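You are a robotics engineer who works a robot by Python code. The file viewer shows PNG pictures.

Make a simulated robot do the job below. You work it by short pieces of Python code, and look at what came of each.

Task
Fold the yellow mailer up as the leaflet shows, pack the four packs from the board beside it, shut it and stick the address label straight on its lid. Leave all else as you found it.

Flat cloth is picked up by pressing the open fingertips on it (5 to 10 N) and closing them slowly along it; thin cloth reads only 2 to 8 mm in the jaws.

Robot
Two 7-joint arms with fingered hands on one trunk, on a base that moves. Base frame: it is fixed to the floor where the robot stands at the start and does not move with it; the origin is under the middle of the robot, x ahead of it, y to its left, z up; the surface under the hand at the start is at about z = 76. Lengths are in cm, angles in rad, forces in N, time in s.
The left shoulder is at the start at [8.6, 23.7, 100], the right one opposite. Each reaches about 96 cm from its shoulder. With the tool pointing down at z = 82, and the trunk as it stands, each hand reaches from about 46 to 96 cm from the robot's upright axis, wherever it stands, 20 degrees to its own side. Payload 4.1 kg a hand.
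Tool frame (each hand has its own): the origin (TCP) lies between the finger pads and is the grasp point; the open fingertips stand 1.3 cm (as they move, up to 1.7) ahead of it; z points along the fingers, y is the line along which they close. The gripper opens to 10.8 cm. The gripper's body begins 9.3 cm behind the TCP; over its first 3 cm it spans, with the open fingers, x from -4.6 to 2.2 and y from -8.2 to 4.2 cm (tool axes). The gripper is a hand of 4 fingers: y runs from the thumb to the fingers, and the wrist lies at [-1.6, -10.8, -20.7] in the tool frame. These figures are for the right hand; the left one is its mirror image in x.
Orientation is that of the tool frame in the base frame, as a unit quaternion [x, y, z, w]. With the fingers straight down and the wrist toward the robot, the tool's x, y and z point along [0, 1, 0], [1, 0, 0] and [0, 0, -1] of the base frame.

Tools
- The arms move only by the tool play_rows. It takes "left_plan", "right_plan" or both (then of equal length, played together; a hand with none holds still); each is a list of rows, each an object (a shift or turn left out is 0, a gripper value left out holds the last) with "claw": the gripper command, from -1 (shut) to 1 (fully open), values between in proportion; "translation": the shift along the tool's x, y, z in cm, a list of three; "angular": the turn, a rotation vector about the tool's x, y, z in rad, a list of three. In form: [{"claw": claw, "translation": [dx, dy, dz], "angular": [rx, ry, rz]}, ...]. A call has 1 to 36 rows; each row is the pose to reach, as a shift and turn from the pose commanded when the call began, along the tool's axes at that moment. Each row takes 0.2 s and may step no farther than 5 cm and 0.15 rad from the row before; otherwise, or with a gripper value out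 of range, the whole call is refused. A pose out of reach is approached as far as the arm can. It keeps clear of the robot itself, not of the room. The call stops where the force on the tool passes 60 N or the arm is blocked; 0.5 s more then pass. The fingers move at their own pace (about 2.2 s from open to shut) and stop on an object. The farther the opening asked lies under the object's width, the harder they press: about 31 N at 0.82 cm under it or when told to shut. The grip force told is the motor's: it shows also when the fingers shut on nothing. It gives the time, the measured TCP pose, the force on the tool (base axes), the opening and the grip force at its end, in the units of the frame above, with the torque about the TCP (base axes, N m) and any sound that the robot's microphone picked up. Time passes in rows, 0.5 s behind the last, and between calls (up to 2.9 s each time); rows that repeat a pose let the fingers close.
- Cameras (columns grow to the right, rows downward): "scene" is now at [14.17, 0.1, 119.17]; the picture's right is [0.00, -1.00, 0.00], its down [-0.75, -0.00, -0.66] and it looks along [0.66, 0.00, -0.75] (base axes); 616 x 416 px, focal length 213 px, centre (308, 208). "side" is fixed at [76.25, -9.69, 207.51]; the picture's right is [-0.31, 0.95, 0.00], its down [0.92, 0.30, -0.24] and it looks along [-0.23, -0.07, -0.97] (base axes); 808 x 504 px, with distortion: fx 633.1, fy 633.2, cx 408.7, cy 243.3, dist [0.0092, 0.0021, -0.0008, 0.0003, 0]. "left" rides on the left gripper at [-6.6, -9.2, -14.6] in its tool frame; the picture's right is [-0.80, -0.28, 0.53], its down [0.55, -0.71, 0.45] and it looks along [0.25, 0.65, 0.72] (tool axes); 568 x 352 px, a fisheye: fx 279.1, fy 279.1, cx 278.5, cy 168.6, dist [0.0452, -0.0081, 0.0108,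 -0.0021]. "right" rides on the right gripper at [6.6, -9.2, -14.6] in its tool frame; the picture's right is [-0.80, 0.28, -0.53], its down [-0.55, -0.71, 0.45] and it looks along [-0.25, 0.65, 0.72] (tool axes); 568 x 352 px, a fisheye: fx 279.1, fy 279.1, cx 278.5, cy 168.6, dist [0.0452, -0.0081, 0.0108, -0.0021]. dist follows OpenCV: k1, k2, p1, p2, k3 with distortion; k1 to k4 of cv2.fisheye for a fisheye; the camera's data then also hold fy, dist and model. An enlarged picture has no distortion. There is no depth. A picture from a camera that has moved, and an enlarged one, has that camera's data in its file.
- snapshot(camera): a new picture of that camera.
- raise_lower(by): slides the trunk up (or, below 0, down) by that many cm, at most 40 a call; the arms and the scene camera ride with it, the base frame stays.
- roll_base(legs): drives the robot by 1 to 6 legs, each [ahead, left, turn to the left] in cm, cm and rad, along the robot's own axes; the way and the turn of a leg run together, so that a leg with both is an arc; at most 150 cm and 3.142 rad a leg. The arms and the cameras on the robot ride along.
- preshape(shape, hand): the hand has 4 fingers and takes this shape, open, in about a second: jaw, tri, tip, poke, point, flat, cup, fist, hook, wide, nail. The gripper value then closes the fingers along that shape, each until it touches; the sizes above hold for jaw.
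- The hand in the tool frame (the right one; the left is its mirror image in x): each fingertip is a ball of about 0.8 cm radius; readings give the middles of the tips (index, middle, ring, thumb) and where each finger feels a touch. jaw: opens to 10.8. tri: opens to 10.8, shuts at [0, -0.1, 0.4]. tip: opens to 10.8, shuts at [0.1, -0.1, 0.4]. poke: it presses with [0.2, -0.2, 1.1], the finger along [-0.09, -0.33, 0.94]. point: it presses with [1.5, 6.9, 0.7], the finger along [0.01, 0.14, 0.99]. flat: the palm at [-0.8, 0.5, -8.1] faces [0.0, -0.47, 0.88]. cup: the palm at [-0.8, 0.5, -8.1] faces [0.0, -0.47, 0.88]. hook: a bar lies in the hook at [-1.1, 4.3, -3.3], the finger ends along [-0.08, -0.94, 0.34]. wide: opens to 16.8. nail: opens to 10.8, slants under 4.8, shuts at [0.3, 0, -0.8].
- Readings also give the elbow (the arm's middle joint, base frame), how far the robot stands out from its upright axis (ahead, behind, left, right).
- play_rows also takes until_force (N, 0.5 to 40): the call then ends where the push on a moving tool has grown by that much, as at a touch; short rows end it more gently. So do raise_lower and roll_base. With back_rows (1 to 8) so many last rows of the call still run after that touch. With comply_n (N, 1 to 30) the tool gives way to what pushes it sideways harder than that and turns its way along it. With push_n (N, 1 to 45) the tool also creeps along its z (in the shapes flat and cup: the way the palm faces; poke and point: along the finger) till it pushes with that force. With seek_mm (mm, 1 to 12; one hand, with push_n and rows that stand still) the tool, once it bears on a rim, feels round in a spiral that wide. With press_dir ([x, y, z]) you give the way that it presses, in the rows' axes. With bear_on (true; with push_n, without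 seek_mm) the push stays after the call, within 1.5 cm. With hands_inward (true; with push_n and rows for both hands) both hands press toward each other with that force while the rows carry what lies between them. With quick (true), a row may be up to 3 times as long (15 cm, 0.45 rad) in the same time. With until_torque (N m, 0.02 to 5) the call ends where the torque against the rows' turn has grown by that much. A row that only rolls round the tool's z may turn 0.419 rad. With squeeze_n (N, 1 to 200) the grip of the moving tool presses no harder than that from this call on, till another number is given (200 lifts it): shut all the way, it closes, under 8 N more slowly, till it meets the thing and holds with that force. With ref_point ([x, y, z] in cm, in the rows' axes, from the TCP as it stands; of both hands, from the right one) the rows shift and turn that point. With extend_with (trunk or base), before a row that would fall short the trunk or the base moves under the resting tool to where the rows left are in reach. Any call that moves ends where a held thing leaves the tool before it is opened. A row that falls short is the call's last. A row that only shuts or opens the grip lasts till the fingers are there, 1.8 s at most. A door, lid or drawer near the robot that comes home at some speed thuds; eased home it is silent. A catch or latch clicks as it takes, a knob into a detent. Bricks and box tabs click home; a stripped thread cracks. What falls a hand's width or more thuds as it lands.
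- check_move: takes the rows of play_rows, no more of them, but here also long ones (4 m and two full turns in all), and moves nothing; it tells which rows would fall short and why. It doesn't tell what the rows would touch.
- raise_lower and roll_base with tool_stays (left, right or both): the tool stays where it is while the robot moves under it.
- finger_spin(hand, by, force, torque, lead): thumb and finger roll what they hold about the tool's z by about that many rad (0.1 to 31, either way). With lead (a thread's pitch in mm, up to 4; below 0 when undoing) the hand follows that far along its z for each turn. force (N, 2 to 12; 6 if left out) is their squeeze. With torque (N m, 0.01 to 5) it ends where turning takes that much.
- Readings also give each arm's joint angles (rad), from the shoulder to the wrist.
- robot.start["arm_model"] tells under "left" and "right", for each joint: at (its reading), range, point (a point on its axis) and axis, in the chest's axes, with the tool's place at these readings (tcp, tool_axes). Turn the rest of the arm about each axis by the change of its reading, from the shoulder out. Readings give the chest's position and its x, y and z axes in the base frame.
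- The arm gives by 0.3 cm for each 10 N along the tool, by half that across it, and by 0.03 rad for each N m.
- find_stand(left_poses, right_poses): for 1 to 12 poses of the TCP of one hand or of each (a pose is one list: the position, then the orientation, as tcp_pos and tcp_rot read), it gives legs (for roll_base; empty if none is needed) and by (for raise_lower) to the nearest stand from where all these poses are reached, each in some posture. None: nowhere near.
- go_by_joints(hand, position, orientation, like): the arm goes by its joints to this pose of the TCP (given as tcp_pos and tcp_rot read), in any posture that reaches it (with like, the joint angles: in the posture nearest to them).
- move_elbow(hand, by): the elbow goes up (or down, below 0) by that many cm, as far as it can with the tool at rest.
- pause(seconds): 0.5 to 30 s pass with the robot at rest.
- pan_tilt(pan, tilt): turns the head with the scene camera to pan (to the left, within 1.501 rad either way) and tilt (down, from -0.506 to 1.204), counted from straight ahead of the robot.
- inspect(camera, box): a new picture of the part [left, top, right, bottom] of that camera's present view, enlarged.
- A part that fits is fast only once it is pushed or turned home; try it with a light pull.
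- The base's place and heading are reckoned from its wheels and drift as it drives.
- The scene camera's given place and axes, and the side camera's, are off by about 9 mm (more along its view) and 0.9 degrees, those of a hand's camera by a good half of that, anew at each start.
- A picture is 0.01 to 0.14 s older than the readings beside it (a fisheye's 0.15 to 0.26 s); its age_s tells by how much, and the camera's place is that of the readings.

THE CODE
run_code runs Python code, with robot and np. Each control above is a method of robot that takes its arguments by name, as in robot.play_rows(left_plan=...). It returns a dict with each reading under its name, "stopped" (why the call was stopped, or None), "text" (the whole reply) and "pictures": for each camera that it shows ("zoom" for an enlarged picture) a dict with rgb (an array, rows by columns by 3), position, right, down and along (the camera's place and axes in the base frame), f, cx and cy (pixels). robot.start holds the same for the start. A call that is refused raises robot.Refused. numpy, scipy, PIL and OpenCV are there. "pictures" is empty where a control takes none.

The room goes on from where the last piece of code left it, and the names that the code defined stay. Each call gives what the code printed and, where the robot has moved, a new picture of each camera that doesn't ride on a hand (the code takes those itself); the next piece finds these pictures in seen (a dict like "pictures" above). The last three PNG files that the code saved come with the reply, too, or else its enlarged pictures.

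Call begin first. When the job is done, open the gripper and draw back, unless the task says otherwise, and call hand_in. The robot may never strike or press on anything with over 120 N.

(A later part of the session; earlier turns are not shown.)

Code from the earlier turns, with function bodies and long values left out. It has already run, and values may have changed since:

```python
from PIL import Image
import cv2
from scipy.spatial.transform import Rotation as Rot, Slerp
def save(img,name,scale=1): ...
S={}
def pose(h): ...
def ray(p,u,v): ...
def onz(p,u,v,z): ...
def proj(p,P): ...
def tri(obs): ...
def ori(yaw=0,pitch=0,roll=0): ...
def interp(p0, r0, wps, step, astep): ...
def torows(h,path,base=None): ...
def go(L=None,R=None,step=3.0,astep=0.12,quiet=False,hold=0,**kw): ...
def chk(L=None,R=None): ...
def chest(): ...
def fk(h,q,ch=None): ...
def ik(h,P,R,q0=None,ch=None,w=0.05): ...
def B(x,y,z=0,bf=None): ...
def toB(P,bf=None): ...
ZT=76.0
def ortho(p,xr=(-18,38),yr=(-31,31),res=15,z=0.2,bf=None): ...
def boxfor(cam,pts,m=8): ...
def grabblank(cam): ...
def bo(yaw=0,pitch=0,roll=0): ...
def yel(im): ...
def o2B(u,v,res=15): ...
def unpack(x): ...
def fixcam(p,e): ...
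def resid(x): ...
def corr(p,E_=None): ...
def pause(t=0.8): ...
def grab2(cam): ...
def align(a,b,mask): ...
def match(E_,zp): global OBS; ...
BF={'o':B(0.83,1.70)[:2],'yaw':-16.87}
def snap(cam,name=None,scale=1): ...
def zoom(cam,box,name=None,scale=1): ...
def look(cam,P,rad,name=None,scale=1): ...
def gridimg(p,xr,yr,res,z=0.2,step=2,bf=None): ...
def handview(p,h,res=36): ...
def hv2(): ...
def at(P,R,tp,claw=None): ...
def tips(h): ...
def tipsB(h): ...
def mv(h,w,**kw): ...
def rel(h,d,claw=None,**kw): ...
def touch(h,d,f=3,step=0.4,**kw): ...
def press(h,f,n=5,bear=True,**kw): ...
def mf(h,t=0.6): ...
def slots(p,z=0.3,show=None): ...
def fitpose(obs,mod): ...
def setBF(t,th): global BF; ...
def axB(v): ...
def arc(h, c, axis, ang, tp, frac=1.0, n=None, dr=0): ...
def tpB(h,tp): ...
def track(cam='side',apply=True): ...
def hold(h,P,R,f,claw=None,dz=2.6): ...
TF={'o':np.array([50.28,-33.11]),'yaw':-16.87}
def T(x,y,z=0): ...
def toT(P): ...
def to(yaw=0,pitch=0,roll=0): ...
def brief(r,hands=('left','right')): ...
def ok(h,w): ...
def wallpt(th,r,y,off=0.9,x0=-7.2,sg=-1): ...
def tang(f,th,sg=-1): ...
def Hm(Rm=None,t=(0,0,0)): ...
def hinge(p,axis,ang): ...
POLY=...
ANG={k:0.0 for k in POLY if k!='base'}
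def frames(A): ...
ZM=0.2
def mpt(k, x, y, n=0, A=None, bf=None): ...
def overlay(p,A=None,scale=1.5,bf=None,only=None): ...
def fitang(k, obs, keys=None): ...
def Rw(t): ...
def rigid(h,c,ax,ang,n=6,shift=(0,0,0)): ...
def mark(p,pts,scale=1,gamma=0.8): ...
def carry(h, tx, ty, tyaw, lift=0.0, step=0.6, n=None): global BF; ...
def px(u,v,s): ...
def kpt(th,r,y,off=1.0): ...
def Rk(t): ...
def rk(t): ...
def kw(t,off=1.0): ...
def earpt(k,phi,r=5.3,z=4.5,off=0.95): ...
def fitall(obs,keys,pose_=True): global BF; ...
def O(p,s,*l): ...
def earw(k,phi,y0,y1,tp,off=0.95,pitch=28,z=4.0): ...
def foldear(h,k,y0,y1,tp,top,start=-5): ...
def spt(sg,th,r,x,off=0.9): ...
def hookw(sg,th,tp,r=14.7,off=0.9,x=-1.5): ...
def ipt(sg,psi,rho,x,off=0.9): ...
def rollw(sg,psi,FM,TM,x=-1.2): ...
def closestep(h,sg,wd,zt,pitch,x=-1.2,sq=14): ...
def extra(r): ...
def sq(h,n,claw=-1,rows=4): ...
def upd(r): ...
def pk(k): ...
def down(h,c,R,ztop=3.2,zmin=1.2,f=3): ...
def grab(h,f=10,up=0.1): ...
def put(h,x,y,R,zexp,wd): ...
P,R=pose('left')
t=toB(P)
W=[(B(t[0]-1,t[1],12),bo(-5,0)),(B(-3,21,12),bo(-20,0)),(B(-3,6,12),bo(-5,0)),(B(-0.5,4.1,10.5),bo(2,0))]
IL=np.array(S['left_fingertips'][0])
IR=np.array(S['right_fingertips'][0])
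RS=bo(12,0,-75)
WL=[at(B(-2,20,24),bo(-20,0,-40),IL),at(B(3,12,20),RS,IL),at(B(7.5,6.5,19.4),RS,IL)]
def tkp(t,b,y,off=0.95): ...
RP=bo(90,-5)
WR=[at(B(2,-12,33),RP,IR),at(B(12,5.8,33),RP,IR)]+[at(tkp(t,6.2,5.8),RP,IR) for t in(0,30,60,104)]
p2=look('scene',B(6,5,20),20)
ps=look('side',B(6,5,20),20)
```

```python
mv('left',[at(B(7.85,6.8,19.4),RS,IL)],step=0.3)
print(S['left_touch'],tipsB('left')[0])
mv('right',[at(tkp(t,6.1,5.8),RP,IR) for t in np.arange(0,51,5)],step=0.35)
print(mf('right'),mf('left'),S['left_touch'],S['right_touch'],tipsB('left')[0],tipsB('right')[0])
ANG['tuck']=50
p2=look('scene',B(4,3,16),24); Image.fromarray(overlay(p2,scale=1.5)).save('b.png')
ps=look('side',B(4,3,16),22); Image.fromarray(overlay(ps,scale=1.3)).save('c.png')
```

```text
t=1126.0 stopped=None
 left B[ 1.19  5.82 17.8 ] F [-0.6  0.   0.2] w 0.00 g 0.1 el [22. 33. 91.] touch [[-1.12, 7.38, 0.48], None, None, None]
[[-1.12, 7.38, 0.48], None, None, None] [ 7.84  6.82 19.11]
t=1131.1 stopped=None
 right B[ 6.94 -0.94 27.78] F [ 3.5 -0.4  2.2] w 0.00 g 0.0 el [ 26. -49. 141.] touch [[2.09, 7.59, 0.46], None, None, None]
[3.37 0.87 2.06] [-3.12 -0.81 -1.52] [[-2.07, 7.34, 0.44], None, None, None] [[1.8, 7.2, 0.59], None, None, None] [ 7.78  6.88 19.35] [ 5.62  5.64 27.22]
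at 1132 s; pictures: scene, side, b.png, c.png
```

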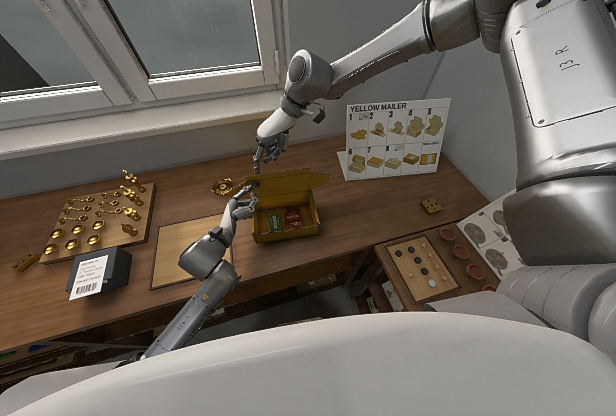

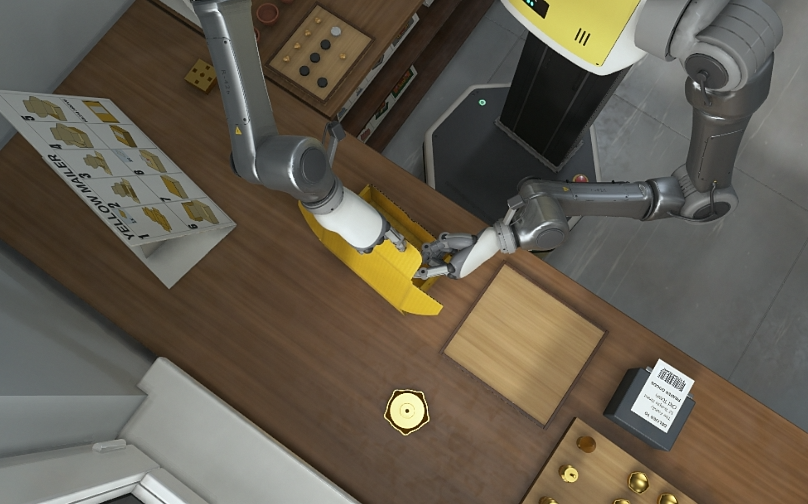

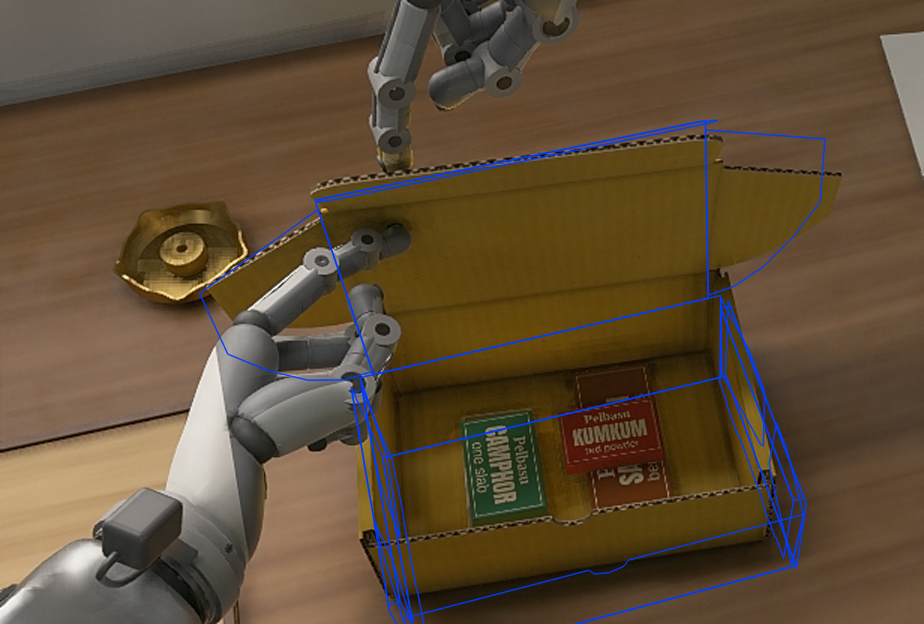

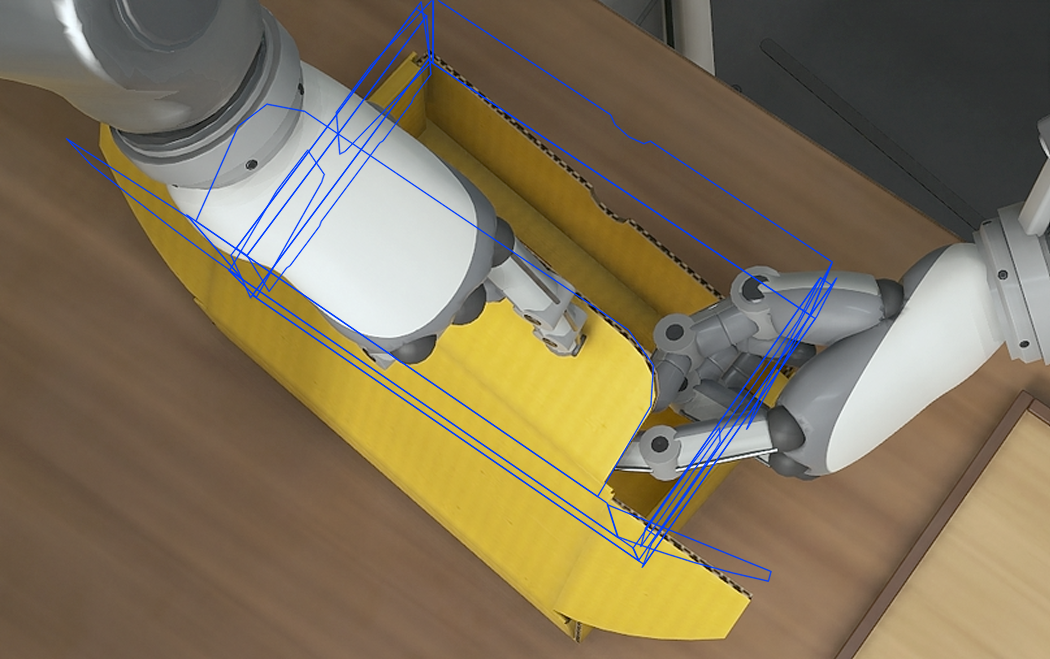

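```python
obs=O(ps,1.3,(422,55,'F',-15.05,-11.05),(590,185,'F',-15.05,-1.1),(632,220,'F',-15.05,1.1),(752,596,'wL',26,17.15),(726,638,'wL',21.2,17.15),(578,642,'base',7.2,11.35),(612,490,'lid',29.05,10.25),(650,365,'tuck',35.6,9.1))
obs+=O(p2,1.5,(374,540,'F',-15.05,11.05),(765,474,'F',-15.05,-11.05),(841,174,'wR',26,-17.15),(722,161,'lid',29.05,-10.25),(388,597,'base',-7.2,11.35),(762,541,'base',-7.2,-11.35),(325,211,'lid',29.05,10.25))
BF_old=dict(BF)
ANG['tuck']=30
fitall(obs,['K','lid','tuck','wL','F'])
Image.fromarray(overlay(p2,scale=1.5)).save('b.png'); Image.fromarray(overlay(ps,scale=1.3)).save('c.png')
print(tipsB('left')[0],tipsB('right')[0])
```

```text
{'K': 89.0, 'lid': 15.2, 'tuck': 19.3, 'wL': 13.8, 'F': 86.2} T [-3.28 10.62] -5.89 res [1.5 3.8 6.5 1.  3.4 1.8 0.1 6.5 4.4 4.9 0.2 1.  0.7 2.5 3.1]
[ 3.58  6.97 19.35] [ 1.56  5.51 27.22]
at 1132 s; pictures: b.png, c.png
```

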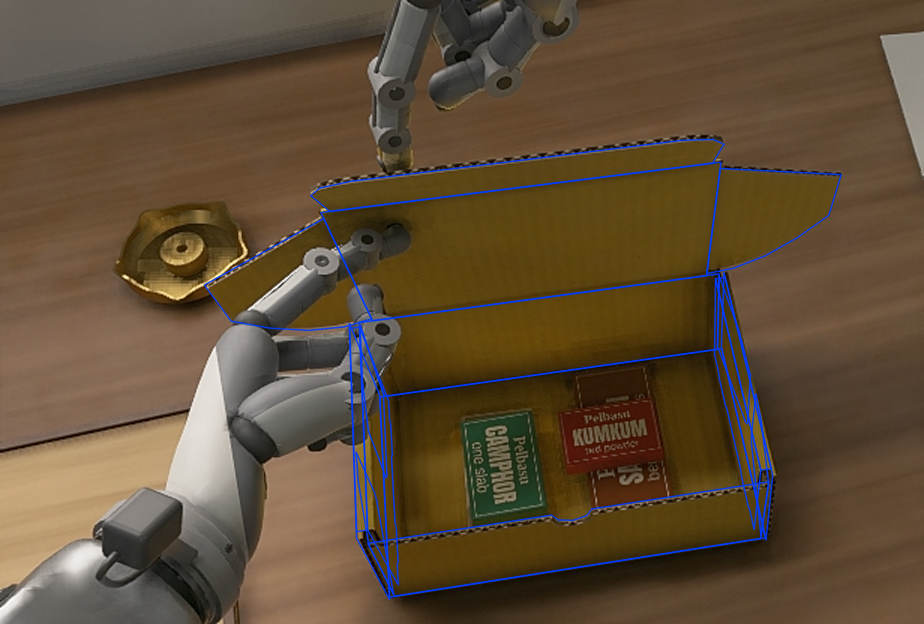

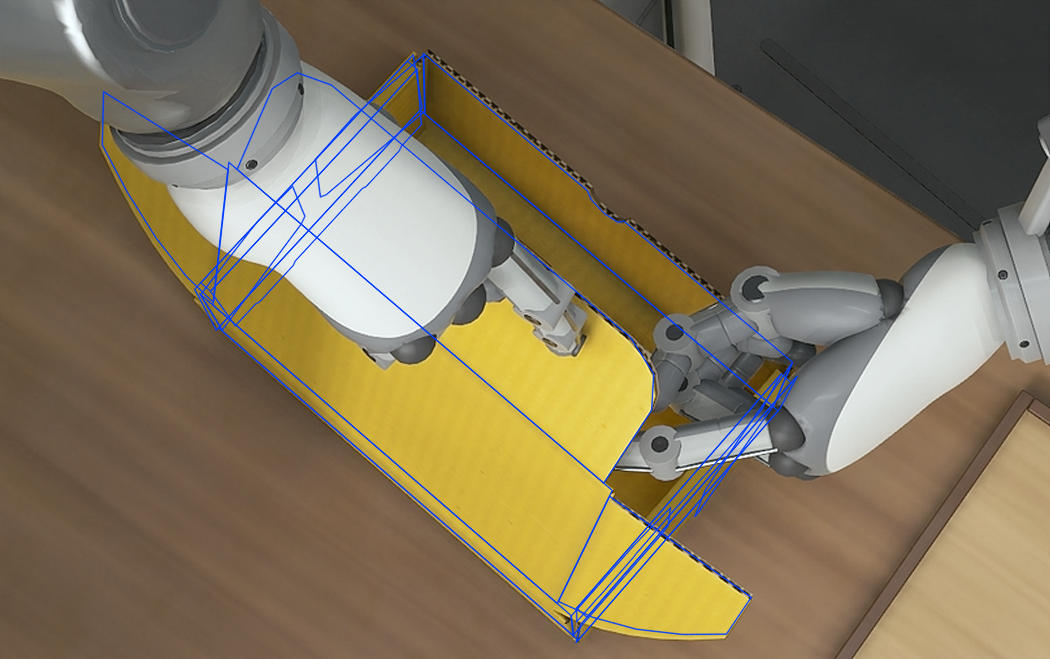

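```python
from scipy.optimize import minimize
def classes(p):
    hsv=cv2.cvtColor(cv2.GaussianBlur(p['rgb'],(3,3),0),cv2.COLOR_RGB2HSV).astype(float); h,s,v=hsv[...,0]*2,hsv[...,1]/255,hsv[...,2]/255
    Y=(h>36)&(h<62)&(s>0.6)&(v>0.12); G=(h>10)&(h<33)&(s>0.25)&(s<0.72)&(v>0.13)
    G=cv2.morphologyEx(G.astype(np.uint8),cv2.MORPH_OPEN,np.ones((5,5),np.uint8))>0
    return Y,G
TILT=[0.0]
def world(A,bf,tilt):
    M=frames(A); out=[]
    ex=-7.2 if tilt>=0 else 7.2; c,s=np.cos(np.radians(tilt)),np.sin(np.radians(tilt))
    a=np.radians(bf['yaw']); Rz=np.array([[np.cos(a),-np.sin(a)],[np.sin(a),np.cos(a)]])
    for k,pl in POLY.items():
        if k[0]=='e': continue
        q=(M[k]@np.array([[x,y,0,1.] for x,y in pl]).T).T[:,:3]+[0,0,ZM]
        x=q[:,0]-ex; z=q[:,2].copy(); q[:,0]=ex+c*x-s*z; q[:,2]=s*x+c*z
        out.append(np.c_[q[:,:2]@Rz.T+bf['o'],q[:,2]+ZT])
    return out
def autofit(pics,keys,tilt=True,pose_=True,show=True,prior=None):
    global BF
    dat=[]
    for p in pics:
        Y,G=classes(p); dat.append((p,cv2.GaussianBlur(Y.astype(np.float32)-G.astype(np.float32),(5,5),0)))
    def mk(a):
        A=dict(ANG); A.update(zip(keys,a[4:])); bf={'o':B(a[0]*0.2,a[1]*0.2)[:2],'yaw':BF['yaw']+a[2]*0.5} if pose_ else BF
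        return A,bf,(a[3]*0.5 if tilt else 0)
    def f(a):
        W=world(*mk(a)); c=0
        for p,w in dat:
            m=np.zeros(w.shape,np.uint8)
            for q in W:
                if ((q-p['position'])@p['along']).min()<2: continue
                cv2.fillPoly(m,[np.round(proj(p,q)*16).astype(np.int32)],255,cv2.LINE_AA,4)
            c-=float((m*w).sum())/255
        return c+2*np.sum((a[4:]-a0[4:])**2)*0.1
    a0=np.r_[0,0,0,TILT[0]*2,[ANG[q] for q in keys]]; a=a0.copy(); best=f(a)
    rng=np.random.default_rng(0); n=len(a); C=np.eye(n)*9; 
    for it in range(28):
        X=rng.multivariate_normal(a,C,50); X[0]=a; cs=np.array([f(x) for x in X]); el=X[np.argsort(cs)[:10]]
        d=el-a; C=0.55*C+0.45*(d.T@d)/len(el)+1e-3*np.eye(n); a=el.mean(0)
    A,bf,t=mk(a); ANG.update({k:float(A[k]) for k in keys}); BF=bf; TILT[0]=t
    print({k:round(ANG[k],1) for k in keys},'tilt',round(t,1),'T',toT(B(0,0))[:2],round(BF['yaw']-TF['yaw'],2))
    if show:
        for p,nm in zip(pics,('b.png','c.png','a.png')):
            im=np.ascontiguousarray(cv2.resize(p['rgb'],None,fx=1.3,fy=1.3,interpolation=cv2.INTER_CUBIC)); im=np.clip(255*(im/255.)**0.8,0,255).astype(np.uint8)
            for q in world(A,bf,t):
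                if ((q-p['position'])@p['along']).min()<2: continue
                cv2.polylines(im,[np.round(((proj(p,q)+0.5)*1.3-0.5)*16).astype(np.int32)],True,(0,60,255),1,cv2.LINE_AA,4)
            Image.fromarray(im).save(nm)
def two(c=(2,0,13),rad=27):
    return [look('scene',B(*c),rad),look('side',B(*c),rad+2)]
import time; t0=time.time()
pics=two(); autofit(pics,['K','lid','tuck','wL','F']); print(time.time()-t0)
Y,G=classes(pics[0]); Y2,G2=classes(pics[1])
Image.fromarray(np.hstack([np.dstack([Y,G,0*Y])[:416].astype(np.uint8)*255,np.dstack([Y2,G2,0*Y2])[:416].astype(np.uint8)*255])).save('a.png')
```

```text
{'K': 86.5, 'lid': 19.6, 'tuck': 16.7, 'wL': 13.3, 'F': 84.7} tilt 0.1 T [-3.2  10.53] -5.95
8.000272035598755
at 1132 s; pictures: b.png, c.png, a.png
```

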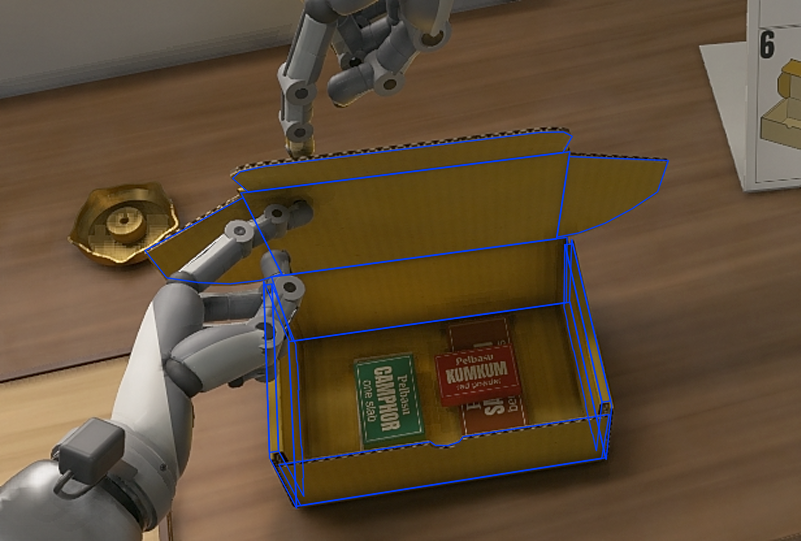

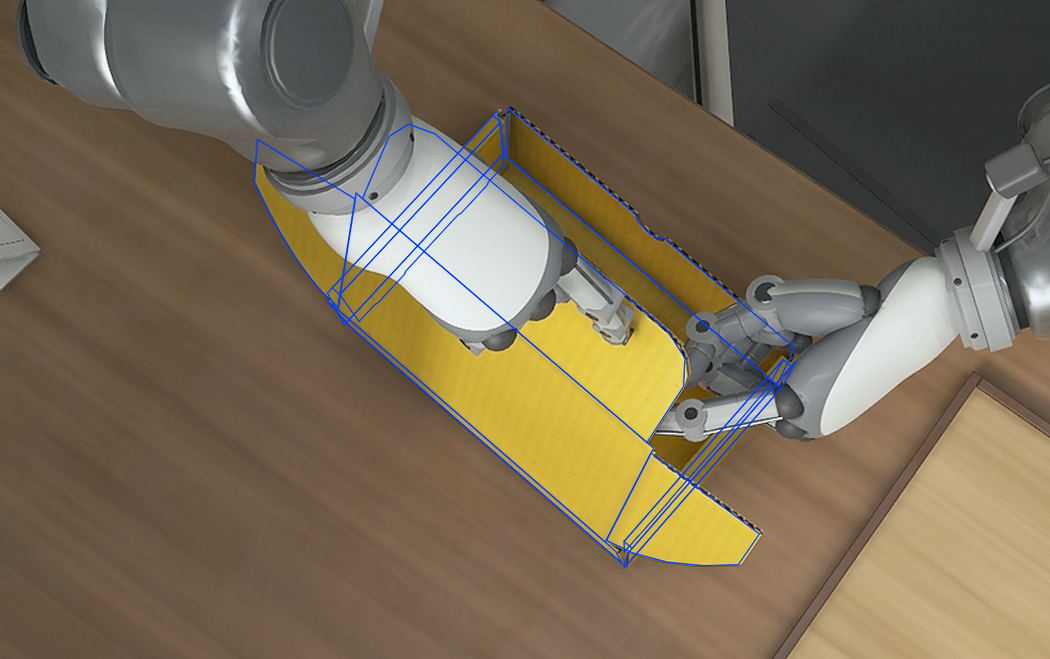

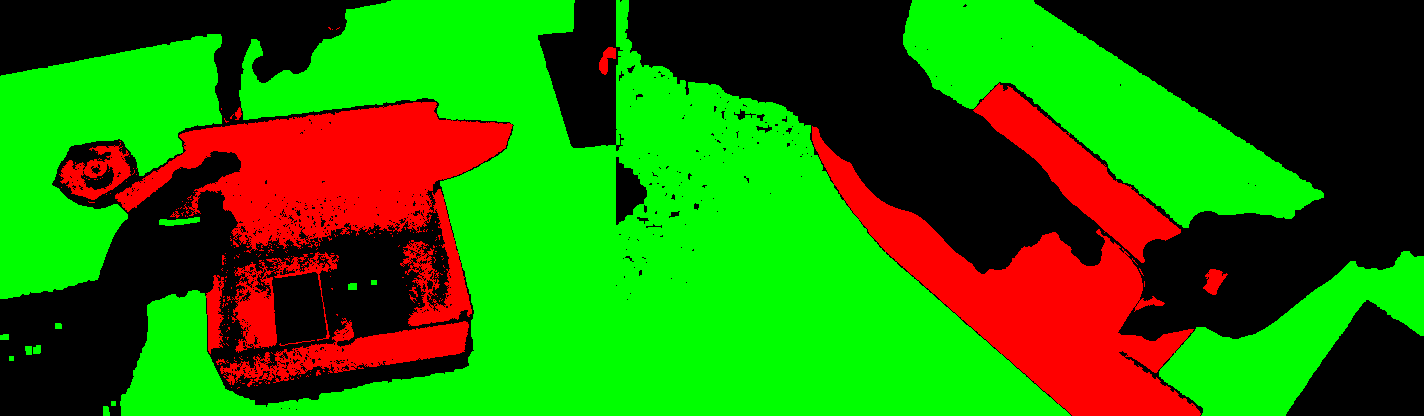

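```python
def loc(k,P):
    # flat coordinates and offset of a world point on panel k
    M=frames(ANG)[k]; b=toB(P); return (np.linalg.inv(M)@np.r_[b[0],b[1],b[2]-ZM,1])[:3]
print('support',loc('lid',tips('left')[0]),'pusher',loc('tuck',tips('right')[0]))
lp=loc('tuck',tips('right')[0]); t0=ANG['tuck']; RP=pose('right')[1]
mv('right',[at(tkp(t,lp[0]-29.05,lp[1],-lp[2]),RP,IR) for t in np.arange(t0+4,t0+34,4)],step=0.35)
print(mf('right'),mf('left'),S['left_touch'],S['right_touch'])
ANG['tuck']=45
pics=two(); autofit(pics,['K','lid','tuck'])
print('support',loc('lid',tips('left')[0]),'pusher',loc('tuck',tips('right')[0]))
```

```text
support [27.09  7.06  0.88] pusher [35.13  5.59 -1.16]
t=1136.0 stopped=None
 right B[ 0.77 -0.86 25.81] F [ 2.7 -0.8  2.6] w 10.36 g 0.1 el [ 27. -50. 141.] touch [[2.04, 7.38, 0.5], None, None, None]
[1.7  0.93 2.65] [-2.63 -0.74 -1.86] [[-2.02, 7.45, 0.56], None, None, None] [[2.01, 7.34, 0.59], None, None, None]
{'K': 88.5, 'lid': 29.2, 'tuck': 40.8} tilt 4.2 T [0.24 9.87] -13.5
support [28.81  7.41  2.21] pusher [36.85  5.16 -1.97]
at 1137 s; pictures: scene, side, b.png, c.png
```

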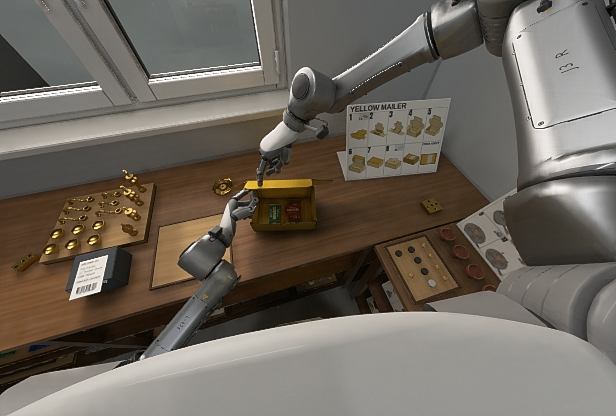

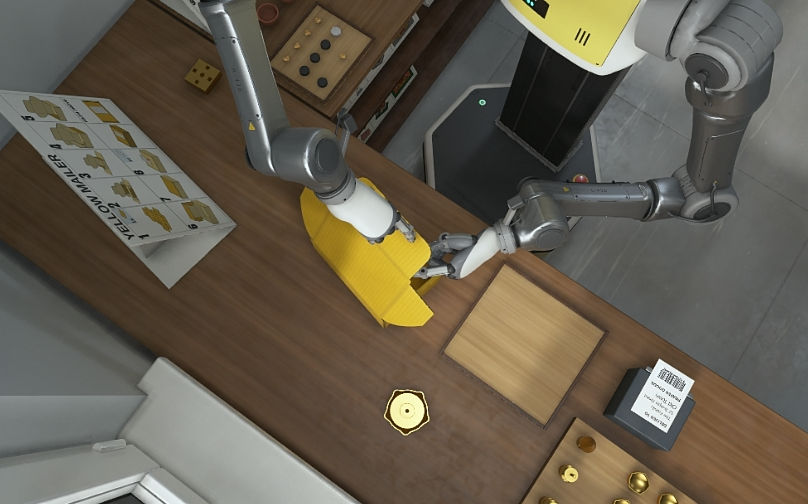

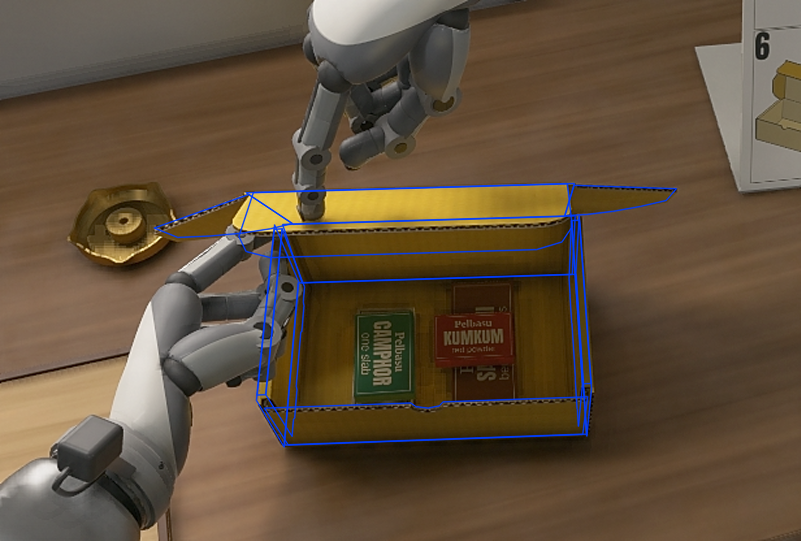

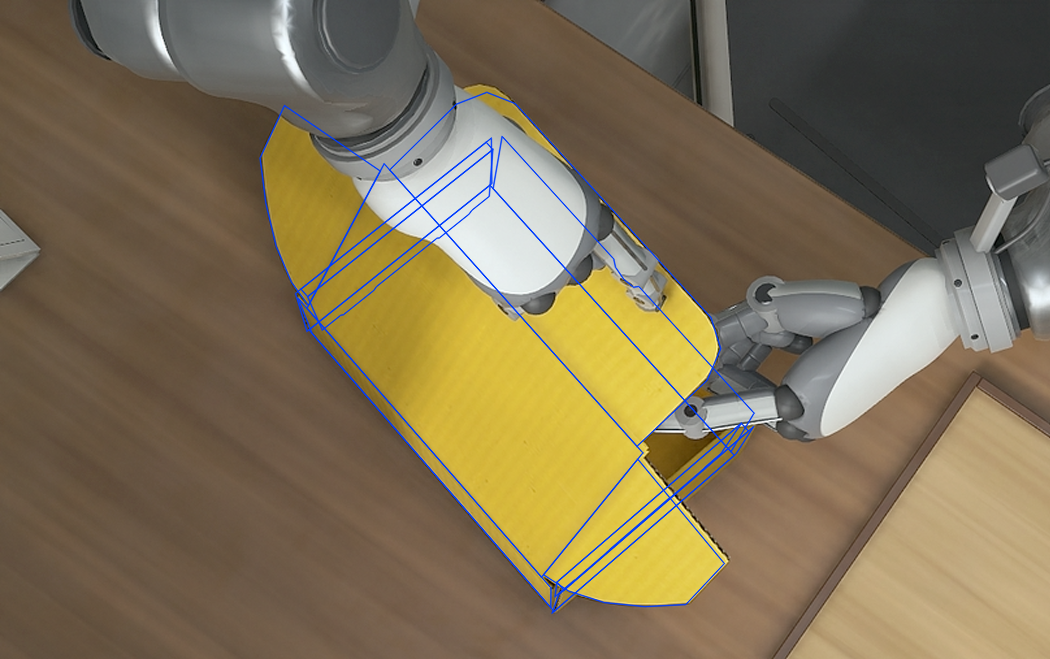

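```python
P,R=pose('right'); d=lambda x,y,z:B(x,y,z)-B(0,0,0)
mv('right',[(P+d(1,0,1.5),R),(P+d(3,0,4),R),(P+d(5,0,8),R),(P+d(5,0,11),R)],step=0.5)
P,R=pose('left')
mv('left',[(P+d(-2,3,0),R),(P+d(-4,10,2),R)],step=0.8)
pause(0.8)
ANG.update(lid=12,tuck=8,K=85); TILT[0]=0
pics=two(); autofit(pics,['K','lid','tuck'],tilt=False)
```

```text
t=1142.8 stopped=None
 right B[ 2.32 -0.88 36.69] F [-0.4  0.5  0.7] w 10.35 g 0.0 el [ 25. -49. 145.]
t=1146.1 stopped=None
 left B[-11.21  14.73  19.9 ] F [0.3 0.3 1. ] w 10.36 g 0.2 el [22. 43. 97.]
{'K': 85.6, 'lid': 14.2, 'tuck': 9.0} tilt 0 T [0.49 9.91] -13.34
at 1147 s; pictures: scene, side, b.png, c.png
```

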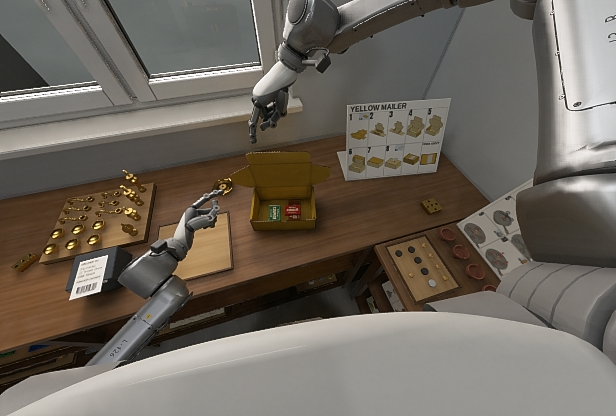

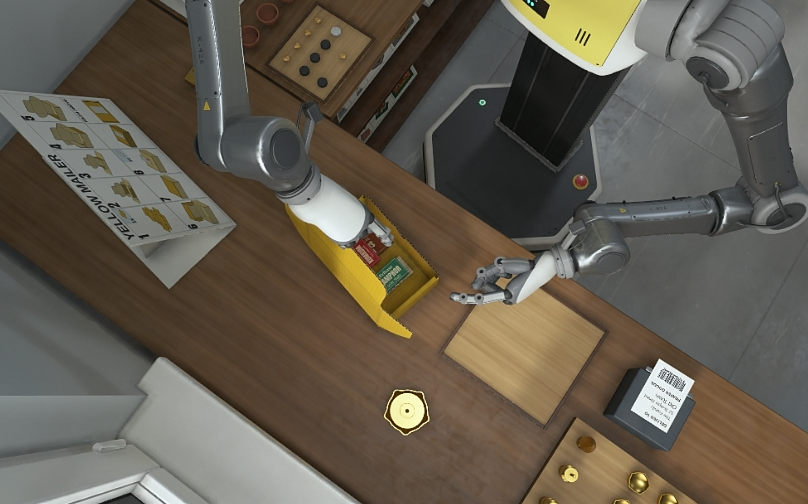

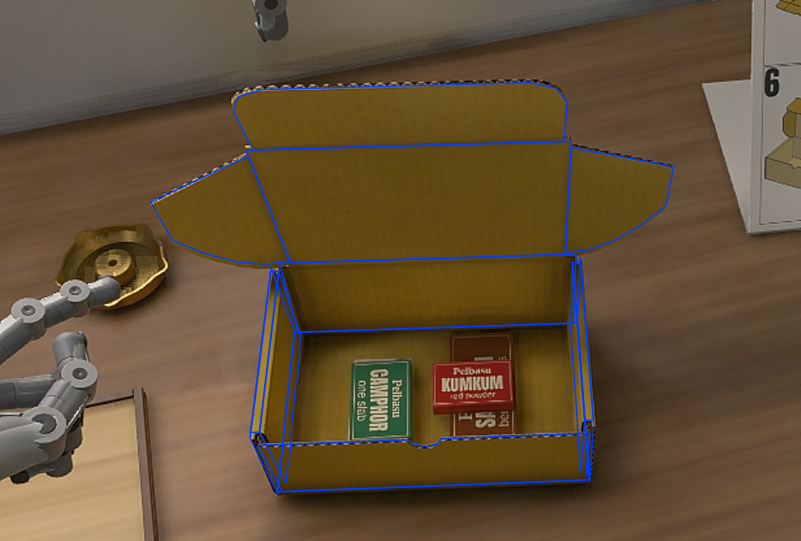

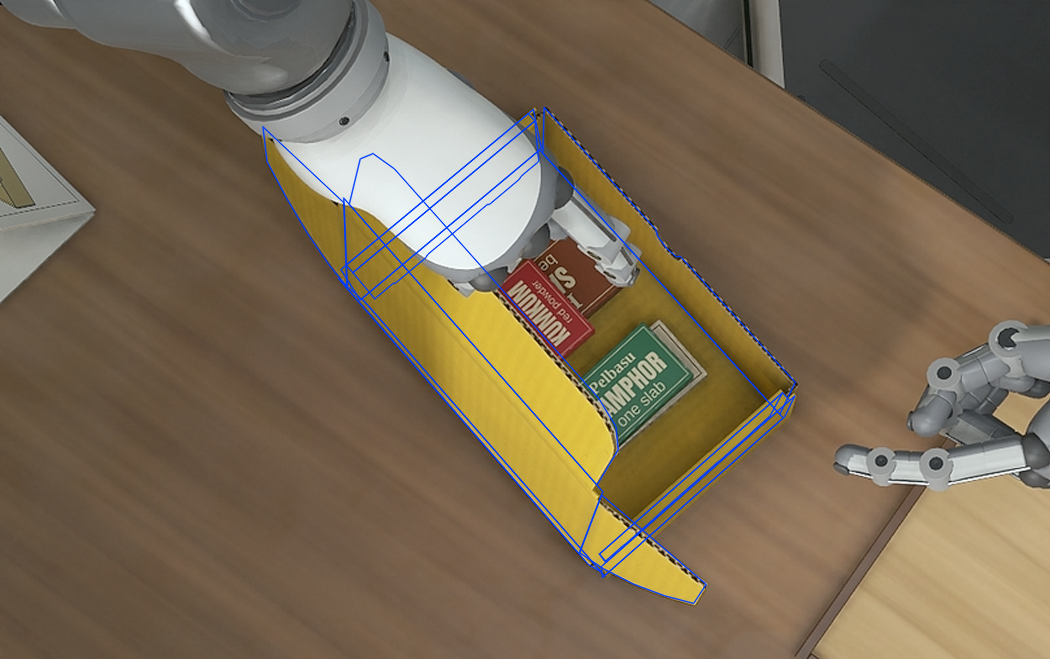

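```python
P,R=pose('right')
mv('right',[(B(-4,-8,36),bo(88,0)),(B(-5,-16,26),bo(86,0))],step=1.5,astep=0.06)
r=upd(robot.preshape(shape='jaw',hand='right'))
RH=bo(86+3,0)
W=[(B(-3.6,-11.2,13),RH,3.4/5.4-1),(B(-3.6,-11.2,10.5),RH)]
print(ok('right',W+[(B(-3.6,-11.2,4.5),RH)]))
mv('right',W,step=1.2,squeeze_n=200)
mv('right',[(B(-3.6,-11.2,4.5),RH)],step=0.6,until_force=4)
print(tipsB('right'),S['right_touch'])
r=upd(robot.play_rows(right_plan=[{'claw':-1}]*5,squeeze_n=20)); brief(r,('right',))
pause(0.6)
pics=two(); autofit(pics,['K','lid','tuck'],tilt=False)
```

```text
t=1151.1 stopped=None
 right B[ -4.95 -15.91  25.84] F [0.  0.1 1.1] w 10.35 g 0.2 el [ 12. -60. 141.]
True
t=1155.4 stopped=None
 right B[ -3.54 -11.32  10.52] F [-0.3  0.1 -0.1] w 3.45 g 0.0 el [ 20. -57. 128.]
t=1158.2 stopped=None
 right B[ -3.66 -11.21   4.54] F [-0.9 -0.8 -0.2] w 3.45 g 0.2 el [ 20. -57. 123.]
[[ -4.51  -8.71   4.17]
 [ -2.64  -8.82   4.13]
 [ -0.9   -8.74   4.5 ]
 [ -3.46 -13.76   4.24]] None
t=1160.9 stopped=None
 right B[ -3.67 -11.19   4.55] F [0.  0.7 0.1] w 0.77 g 20.0 el [ 20. -57. 123.] touch [[0.92, 0.52, 0.29], [-1.01, 0.5, 0.38], [-2.7, 0.52, 0.01], [0.18, -0.43, 0.31]]
{'K': 85.8, 'lid': 13.7, 'tuck': 9.7} tilt 0 T [0.53 9.45] -14.28
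at 1162 s; pictures: scene, side, b.png, c.png
```

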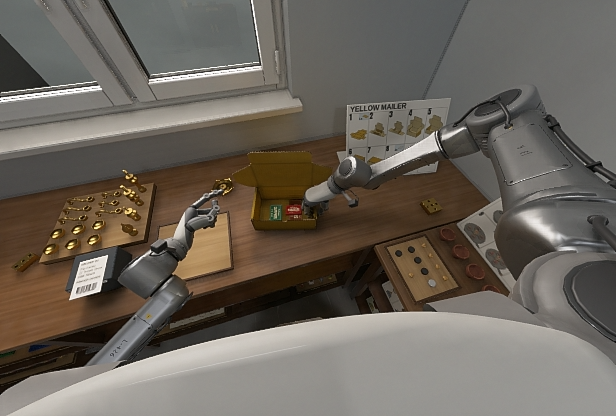

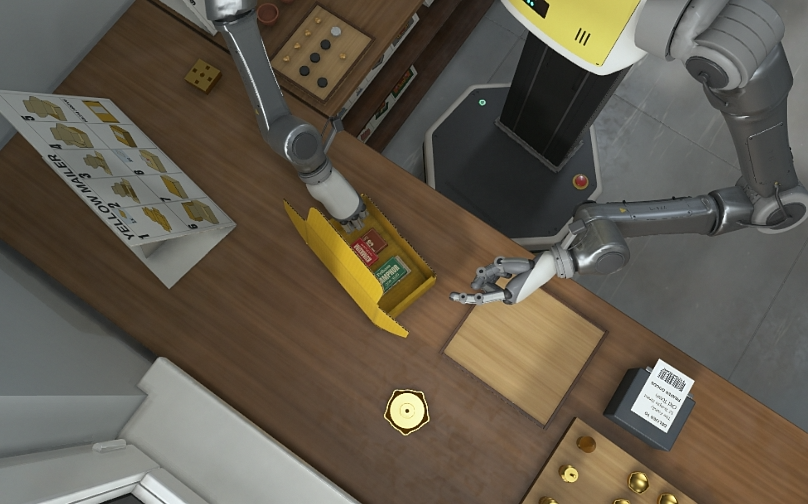

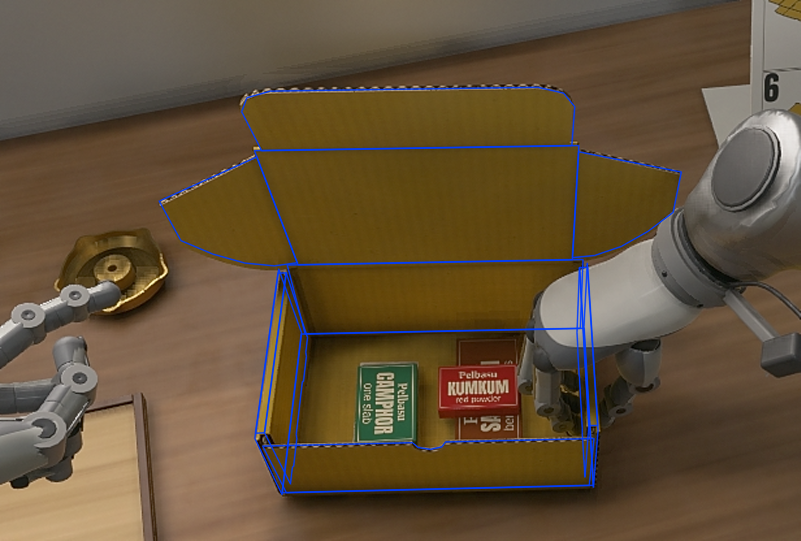

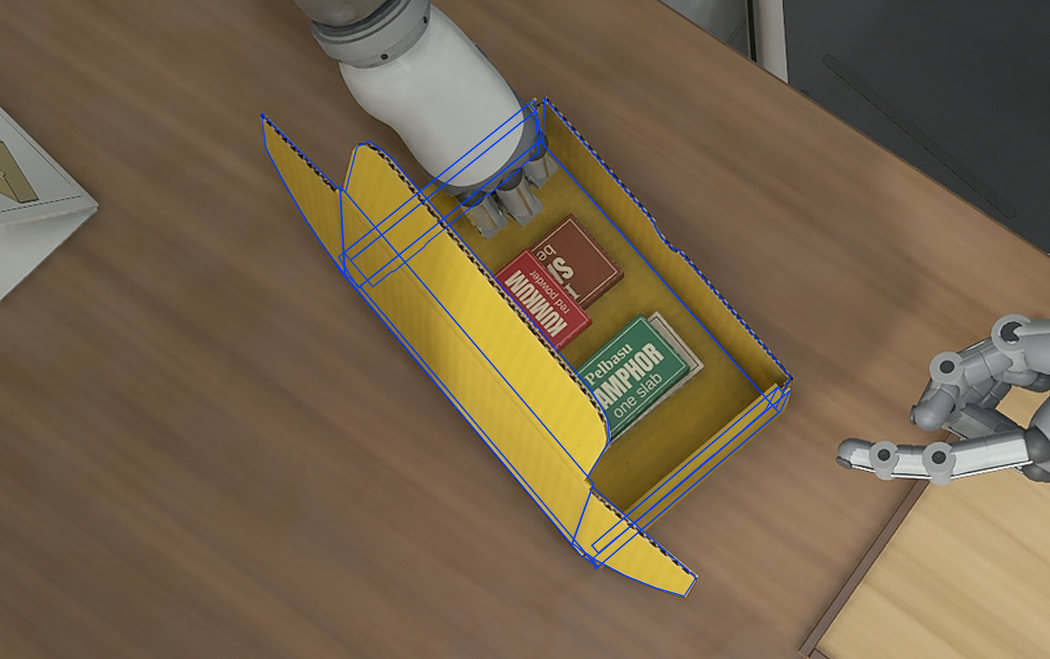

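```python
P,R=pose('left')
W=[(P+T(-3,3,6)-T(0,0,0),R),(T(-8,26,36),to(0,20,-20))]
print(ok('left',W))
mv('left',W,step=1.0,astep=0.06)
r=upd(robot.preshape(shape='jaw',hand='left'))
r=carry('right',-5.5,9,0,lift=0.0,step=0.4)
pause(0.6)
pics=two(); autofit(pics,['K','lid','tuck'],tilt=False)
print(toB(pose('right')[0]),S['left_elbow'],S['left_joint angles'],S['chest position'])
```

```text
left hand would fall short: row 2 (row 2: joint 4 at its end (1 is at the shoulder); short by 6.6 cm and 0.611 rad; the last pose is in reach with the trunk moved by -5.0 cm; with extend_with the robot looks for a place from which the rows are in reach)
False
  >> ['left hand out of reach, approached as far as the arm can: row 15 (row 15: joint 4 at its end (1 is at the shoulder); short by 0.4 cm and 0.035 rad)']
t=1165.0 stopped=None
 left B[-14.32  16.12  29.71] F [-0.3 -0.1  0. ] w 10.36 g 0.0 el [ 40.  49. 122.]
  | left hand out of reach, approached as far as the arm can: row 15 (row 15: joint 4 at its end (1 is at the shoulder); short by 0.4 cm and 0.035 rad)
t=1169.4 stopped=None
 right B[ -6.58 -13.31   4.55] F [0.4 0.8 0.2] w 0.80 g 19.9 el [ 18. -58. 123.] touch [[0.9, 0.65, 0.3], [-1.0, 0.44, 0.24], [-2.53, 0.19, -0.02], [0.03, -0.36, 0.2]]
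{'K': 85.6, 'lid': 14.3, 'tuck': 10.2} tilt 0 T [-4.25  8.43] -7.32
[ -3.55 -10.83   4.54] [40.15, 49.02, 122.0] [0.499, 1.456, -1.253, 2.519, -0.545, -0.757, 2.766] [0.51, -0.1, 126.69]
at 1170 s; pictures: scene, side, b.png, c.png
```

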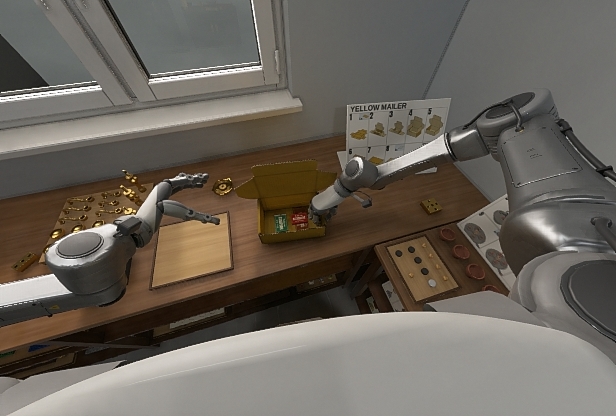

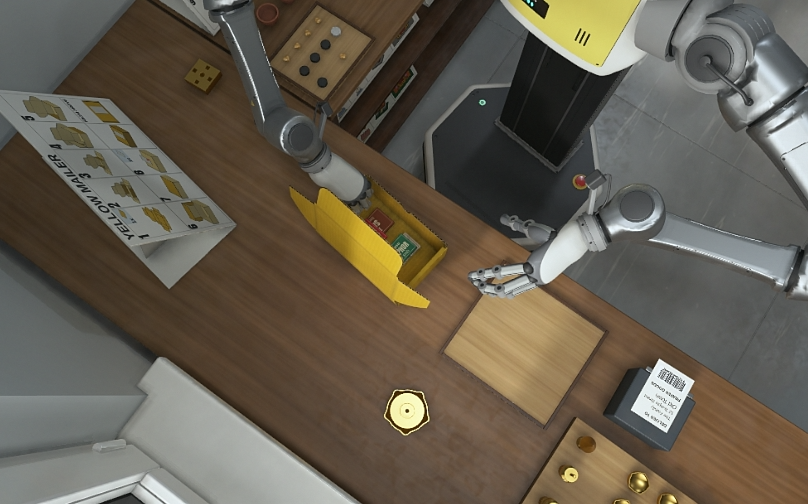

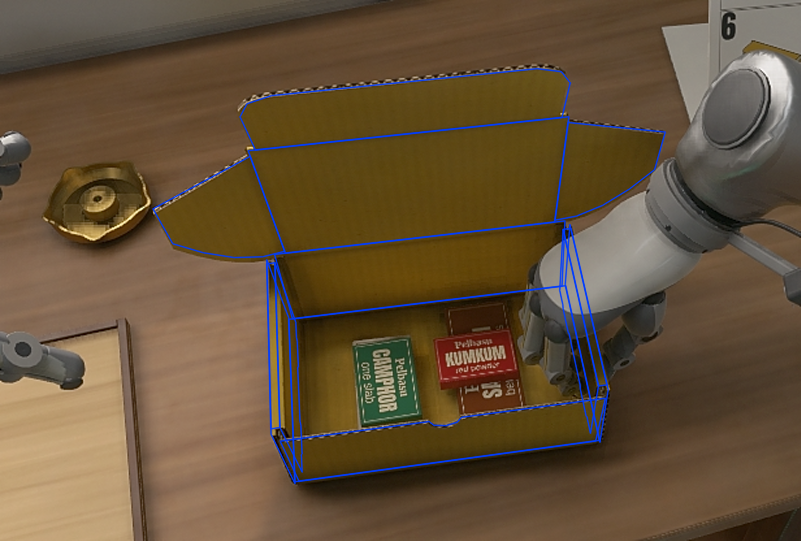

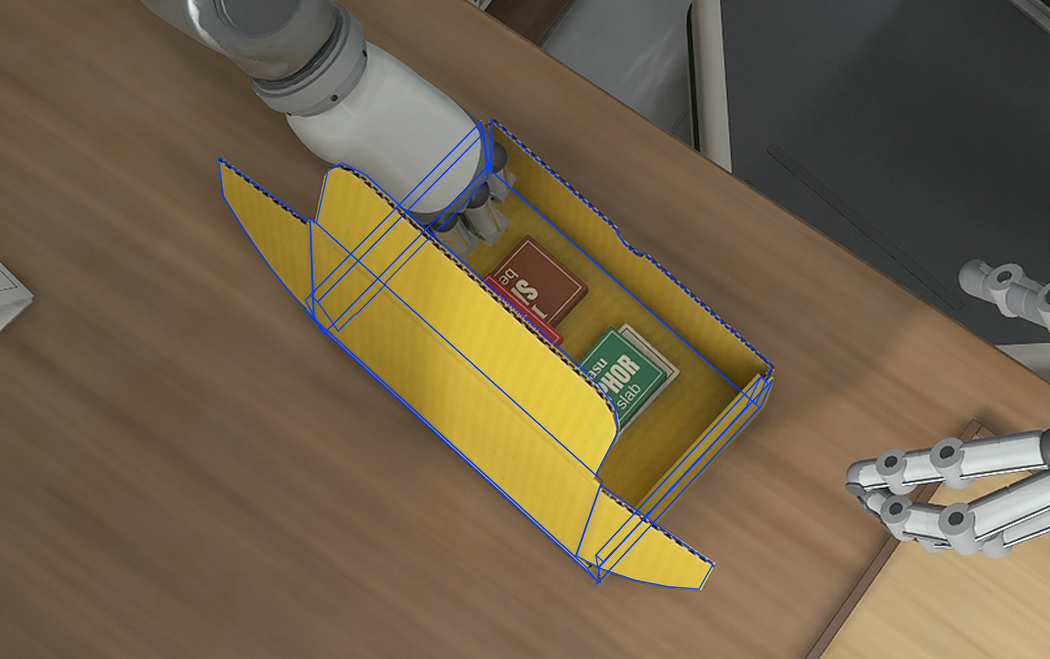

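```python
r=upd(robot.play_rows(right_plan=[{'claw':3.2/5.4-1}]*4))
rel('right',(0,0,8),step=1.0,quiet=True)
rel('right',(-5,-4,8),step=1.5)
r=upd(robot.raise_lower(by=11,tool_stays='both')); brief(r); print(S['chest position'],S['trunk travel left (down, up)'])
pause(0.6); print(S['left_fingertips'])
def Rb(ax,deg): return Rot.from_rotvec((B(*ax)-B(0,0,0))*np.radians(deg))
RSTOP=Rb((0,1,0),15)*bo(-83,0)
IDX=np.array(S['left_fingertips'][0]); THB=np.array(S['left_fingertips'][3]); MID=(IDX+THB)/2
w=at(B(8.8,0,6.3),RSTOP,MID); print(toB(w[0]+RSTOP.apply(np.array(S['left_fingertips']))))
WL=[(B(0,26,30),bo(-60,0)),(B(16,22,26),RSTOP),(B(14,2,20),RSTOP),w]
print(ok('left',WL))
def tpin(t,lam,b,y=0,K=86):
    A=dict(ANG); A.update(tuck=t,K=K,lid=lam+90-K); return mpt('tuck',29.05+b,y,0,A)
TP=np.array([0,0,0.3])
WR=[(B(-8,-10,30),bo(45,10)),at(tpin(10,10,11),bo(0,20),TP),at(tpin(10,10,5.9),bo(0,20),TP),at(tpin(35,8,5.9),bo(0,60),TP),at(tpin(80,5,5.9),bo(0,65),TP),at(tpin(100,3,5.9),bo(0,78),TP)]
print(ok('right',WR))
```

```text
t=1176.0 stopped=None
 right B[ -8.63 -14.73  20.44] F [ 0.2 -0.9  1.2] w 3.13 g 0.1 el [ 11. -61. 136.]
t=1178.2 stopped=None
 left B[-7.71 19.25 29.66] F [ 0.4 -0.2  0.1] w 10.53 g 0.1 el [ 38.  48. 125.]
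 right B[ -8.4  -14.76  20.48] F [-0.3 -0.1 -0.6] w 3.13 g 0.1 el [ 13. -61. 139.]
[0.54, -0.1, 137.45] [-88.4, 5.6]
[[-0.93, 6.09, 0.43], [0.9, 6.1, 0.39], [2.84, 6.22, -0.03], [0.62, -6.15, 0.21]]
[[ 8.75 -6.17  6.2 ]
 [10.51 -5.96  5.77]
 [12.5  -5.84  5.67]
 [ 8.85  6.17  6.4 ]]
True
True
at 1179 s; pictures: scene, side
```

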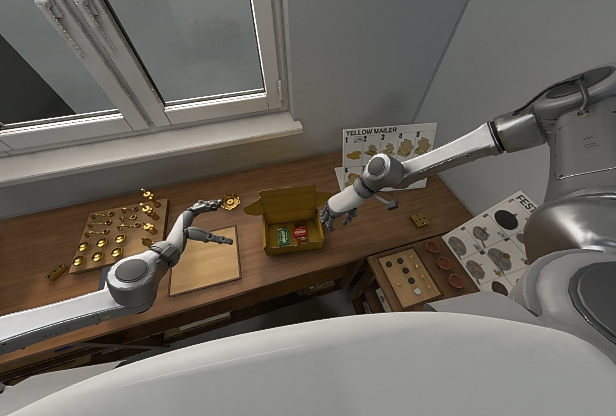

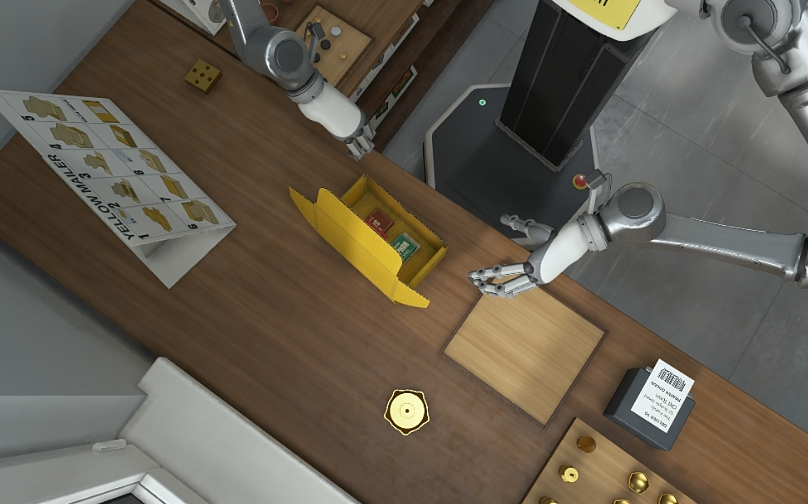

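```python
mv('left',[(B(-2,28,28),bo(-60,5))],step=1.5,astep=0.07)
r=upd(robot.preshape(shape='point',hand='left')); pause(0.6)
IL=np.array(S['left_fingertips'][0]); print(S['left_fingertips'])
RSTOP=Rb((0,1,0),6)*bo(-98,15)
w=at(B(9.6,3,6.4),RSTOP,IL)
print('cam',toB(w[0]+RSTOP.apply([-6.6,-9.2,-14.6])),'wrist',toB(w[0]+RSTOP.apply([1.6,-10.8,-20.7])),'thumb',toB(w[0]+RSTOP.apply(S['left_fingertips'][3])))
WL=[at(B(13,22,20),RSTOP,IL),at(B(13,12,12),RSTOP,IL),at(B(12,3,6.4),RSTOP,IL),w]
if ok('left',WL):
    mv('left',WL[:3],step=1.0,astep=0.06)
    mv('left',WL[3],step=0.4,until_force=2.5)
    pause(0.6); print(tipsB('left'))
    pics=two(); autofit(pics,['K','lid','tuck'],tilt=False)
```

```text
t=1184.2 stopped=None
 left B[-1.97 27.95 28.03] F [ 0.9 -0.3  0.1] w 10.53 g 0.0 el [ 46.  43. 138.]
[[-1.54, 6.39, 0.3], [1.1, -0.81, -6.13], [2.81, -1.02, -6.84], [-1.14, 3.45, -2.81]]
cam [ 8.32 22.44 16.95] wrist [17.4  24.39 21.5 ] thumb [10.73  6.55  8.54]
left hand would fall short: row 1, 2, 3, 4 (row 1: joint 4 at its end (1 is at the shoulder); short by 1.5 cm and 0.052 rad; the last pose is in reach with the trunk moved by -5.0 cm; with extend_with the robot looks for a place from which the rows are in reach)
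at 1186 s; pictures: scene, side
```

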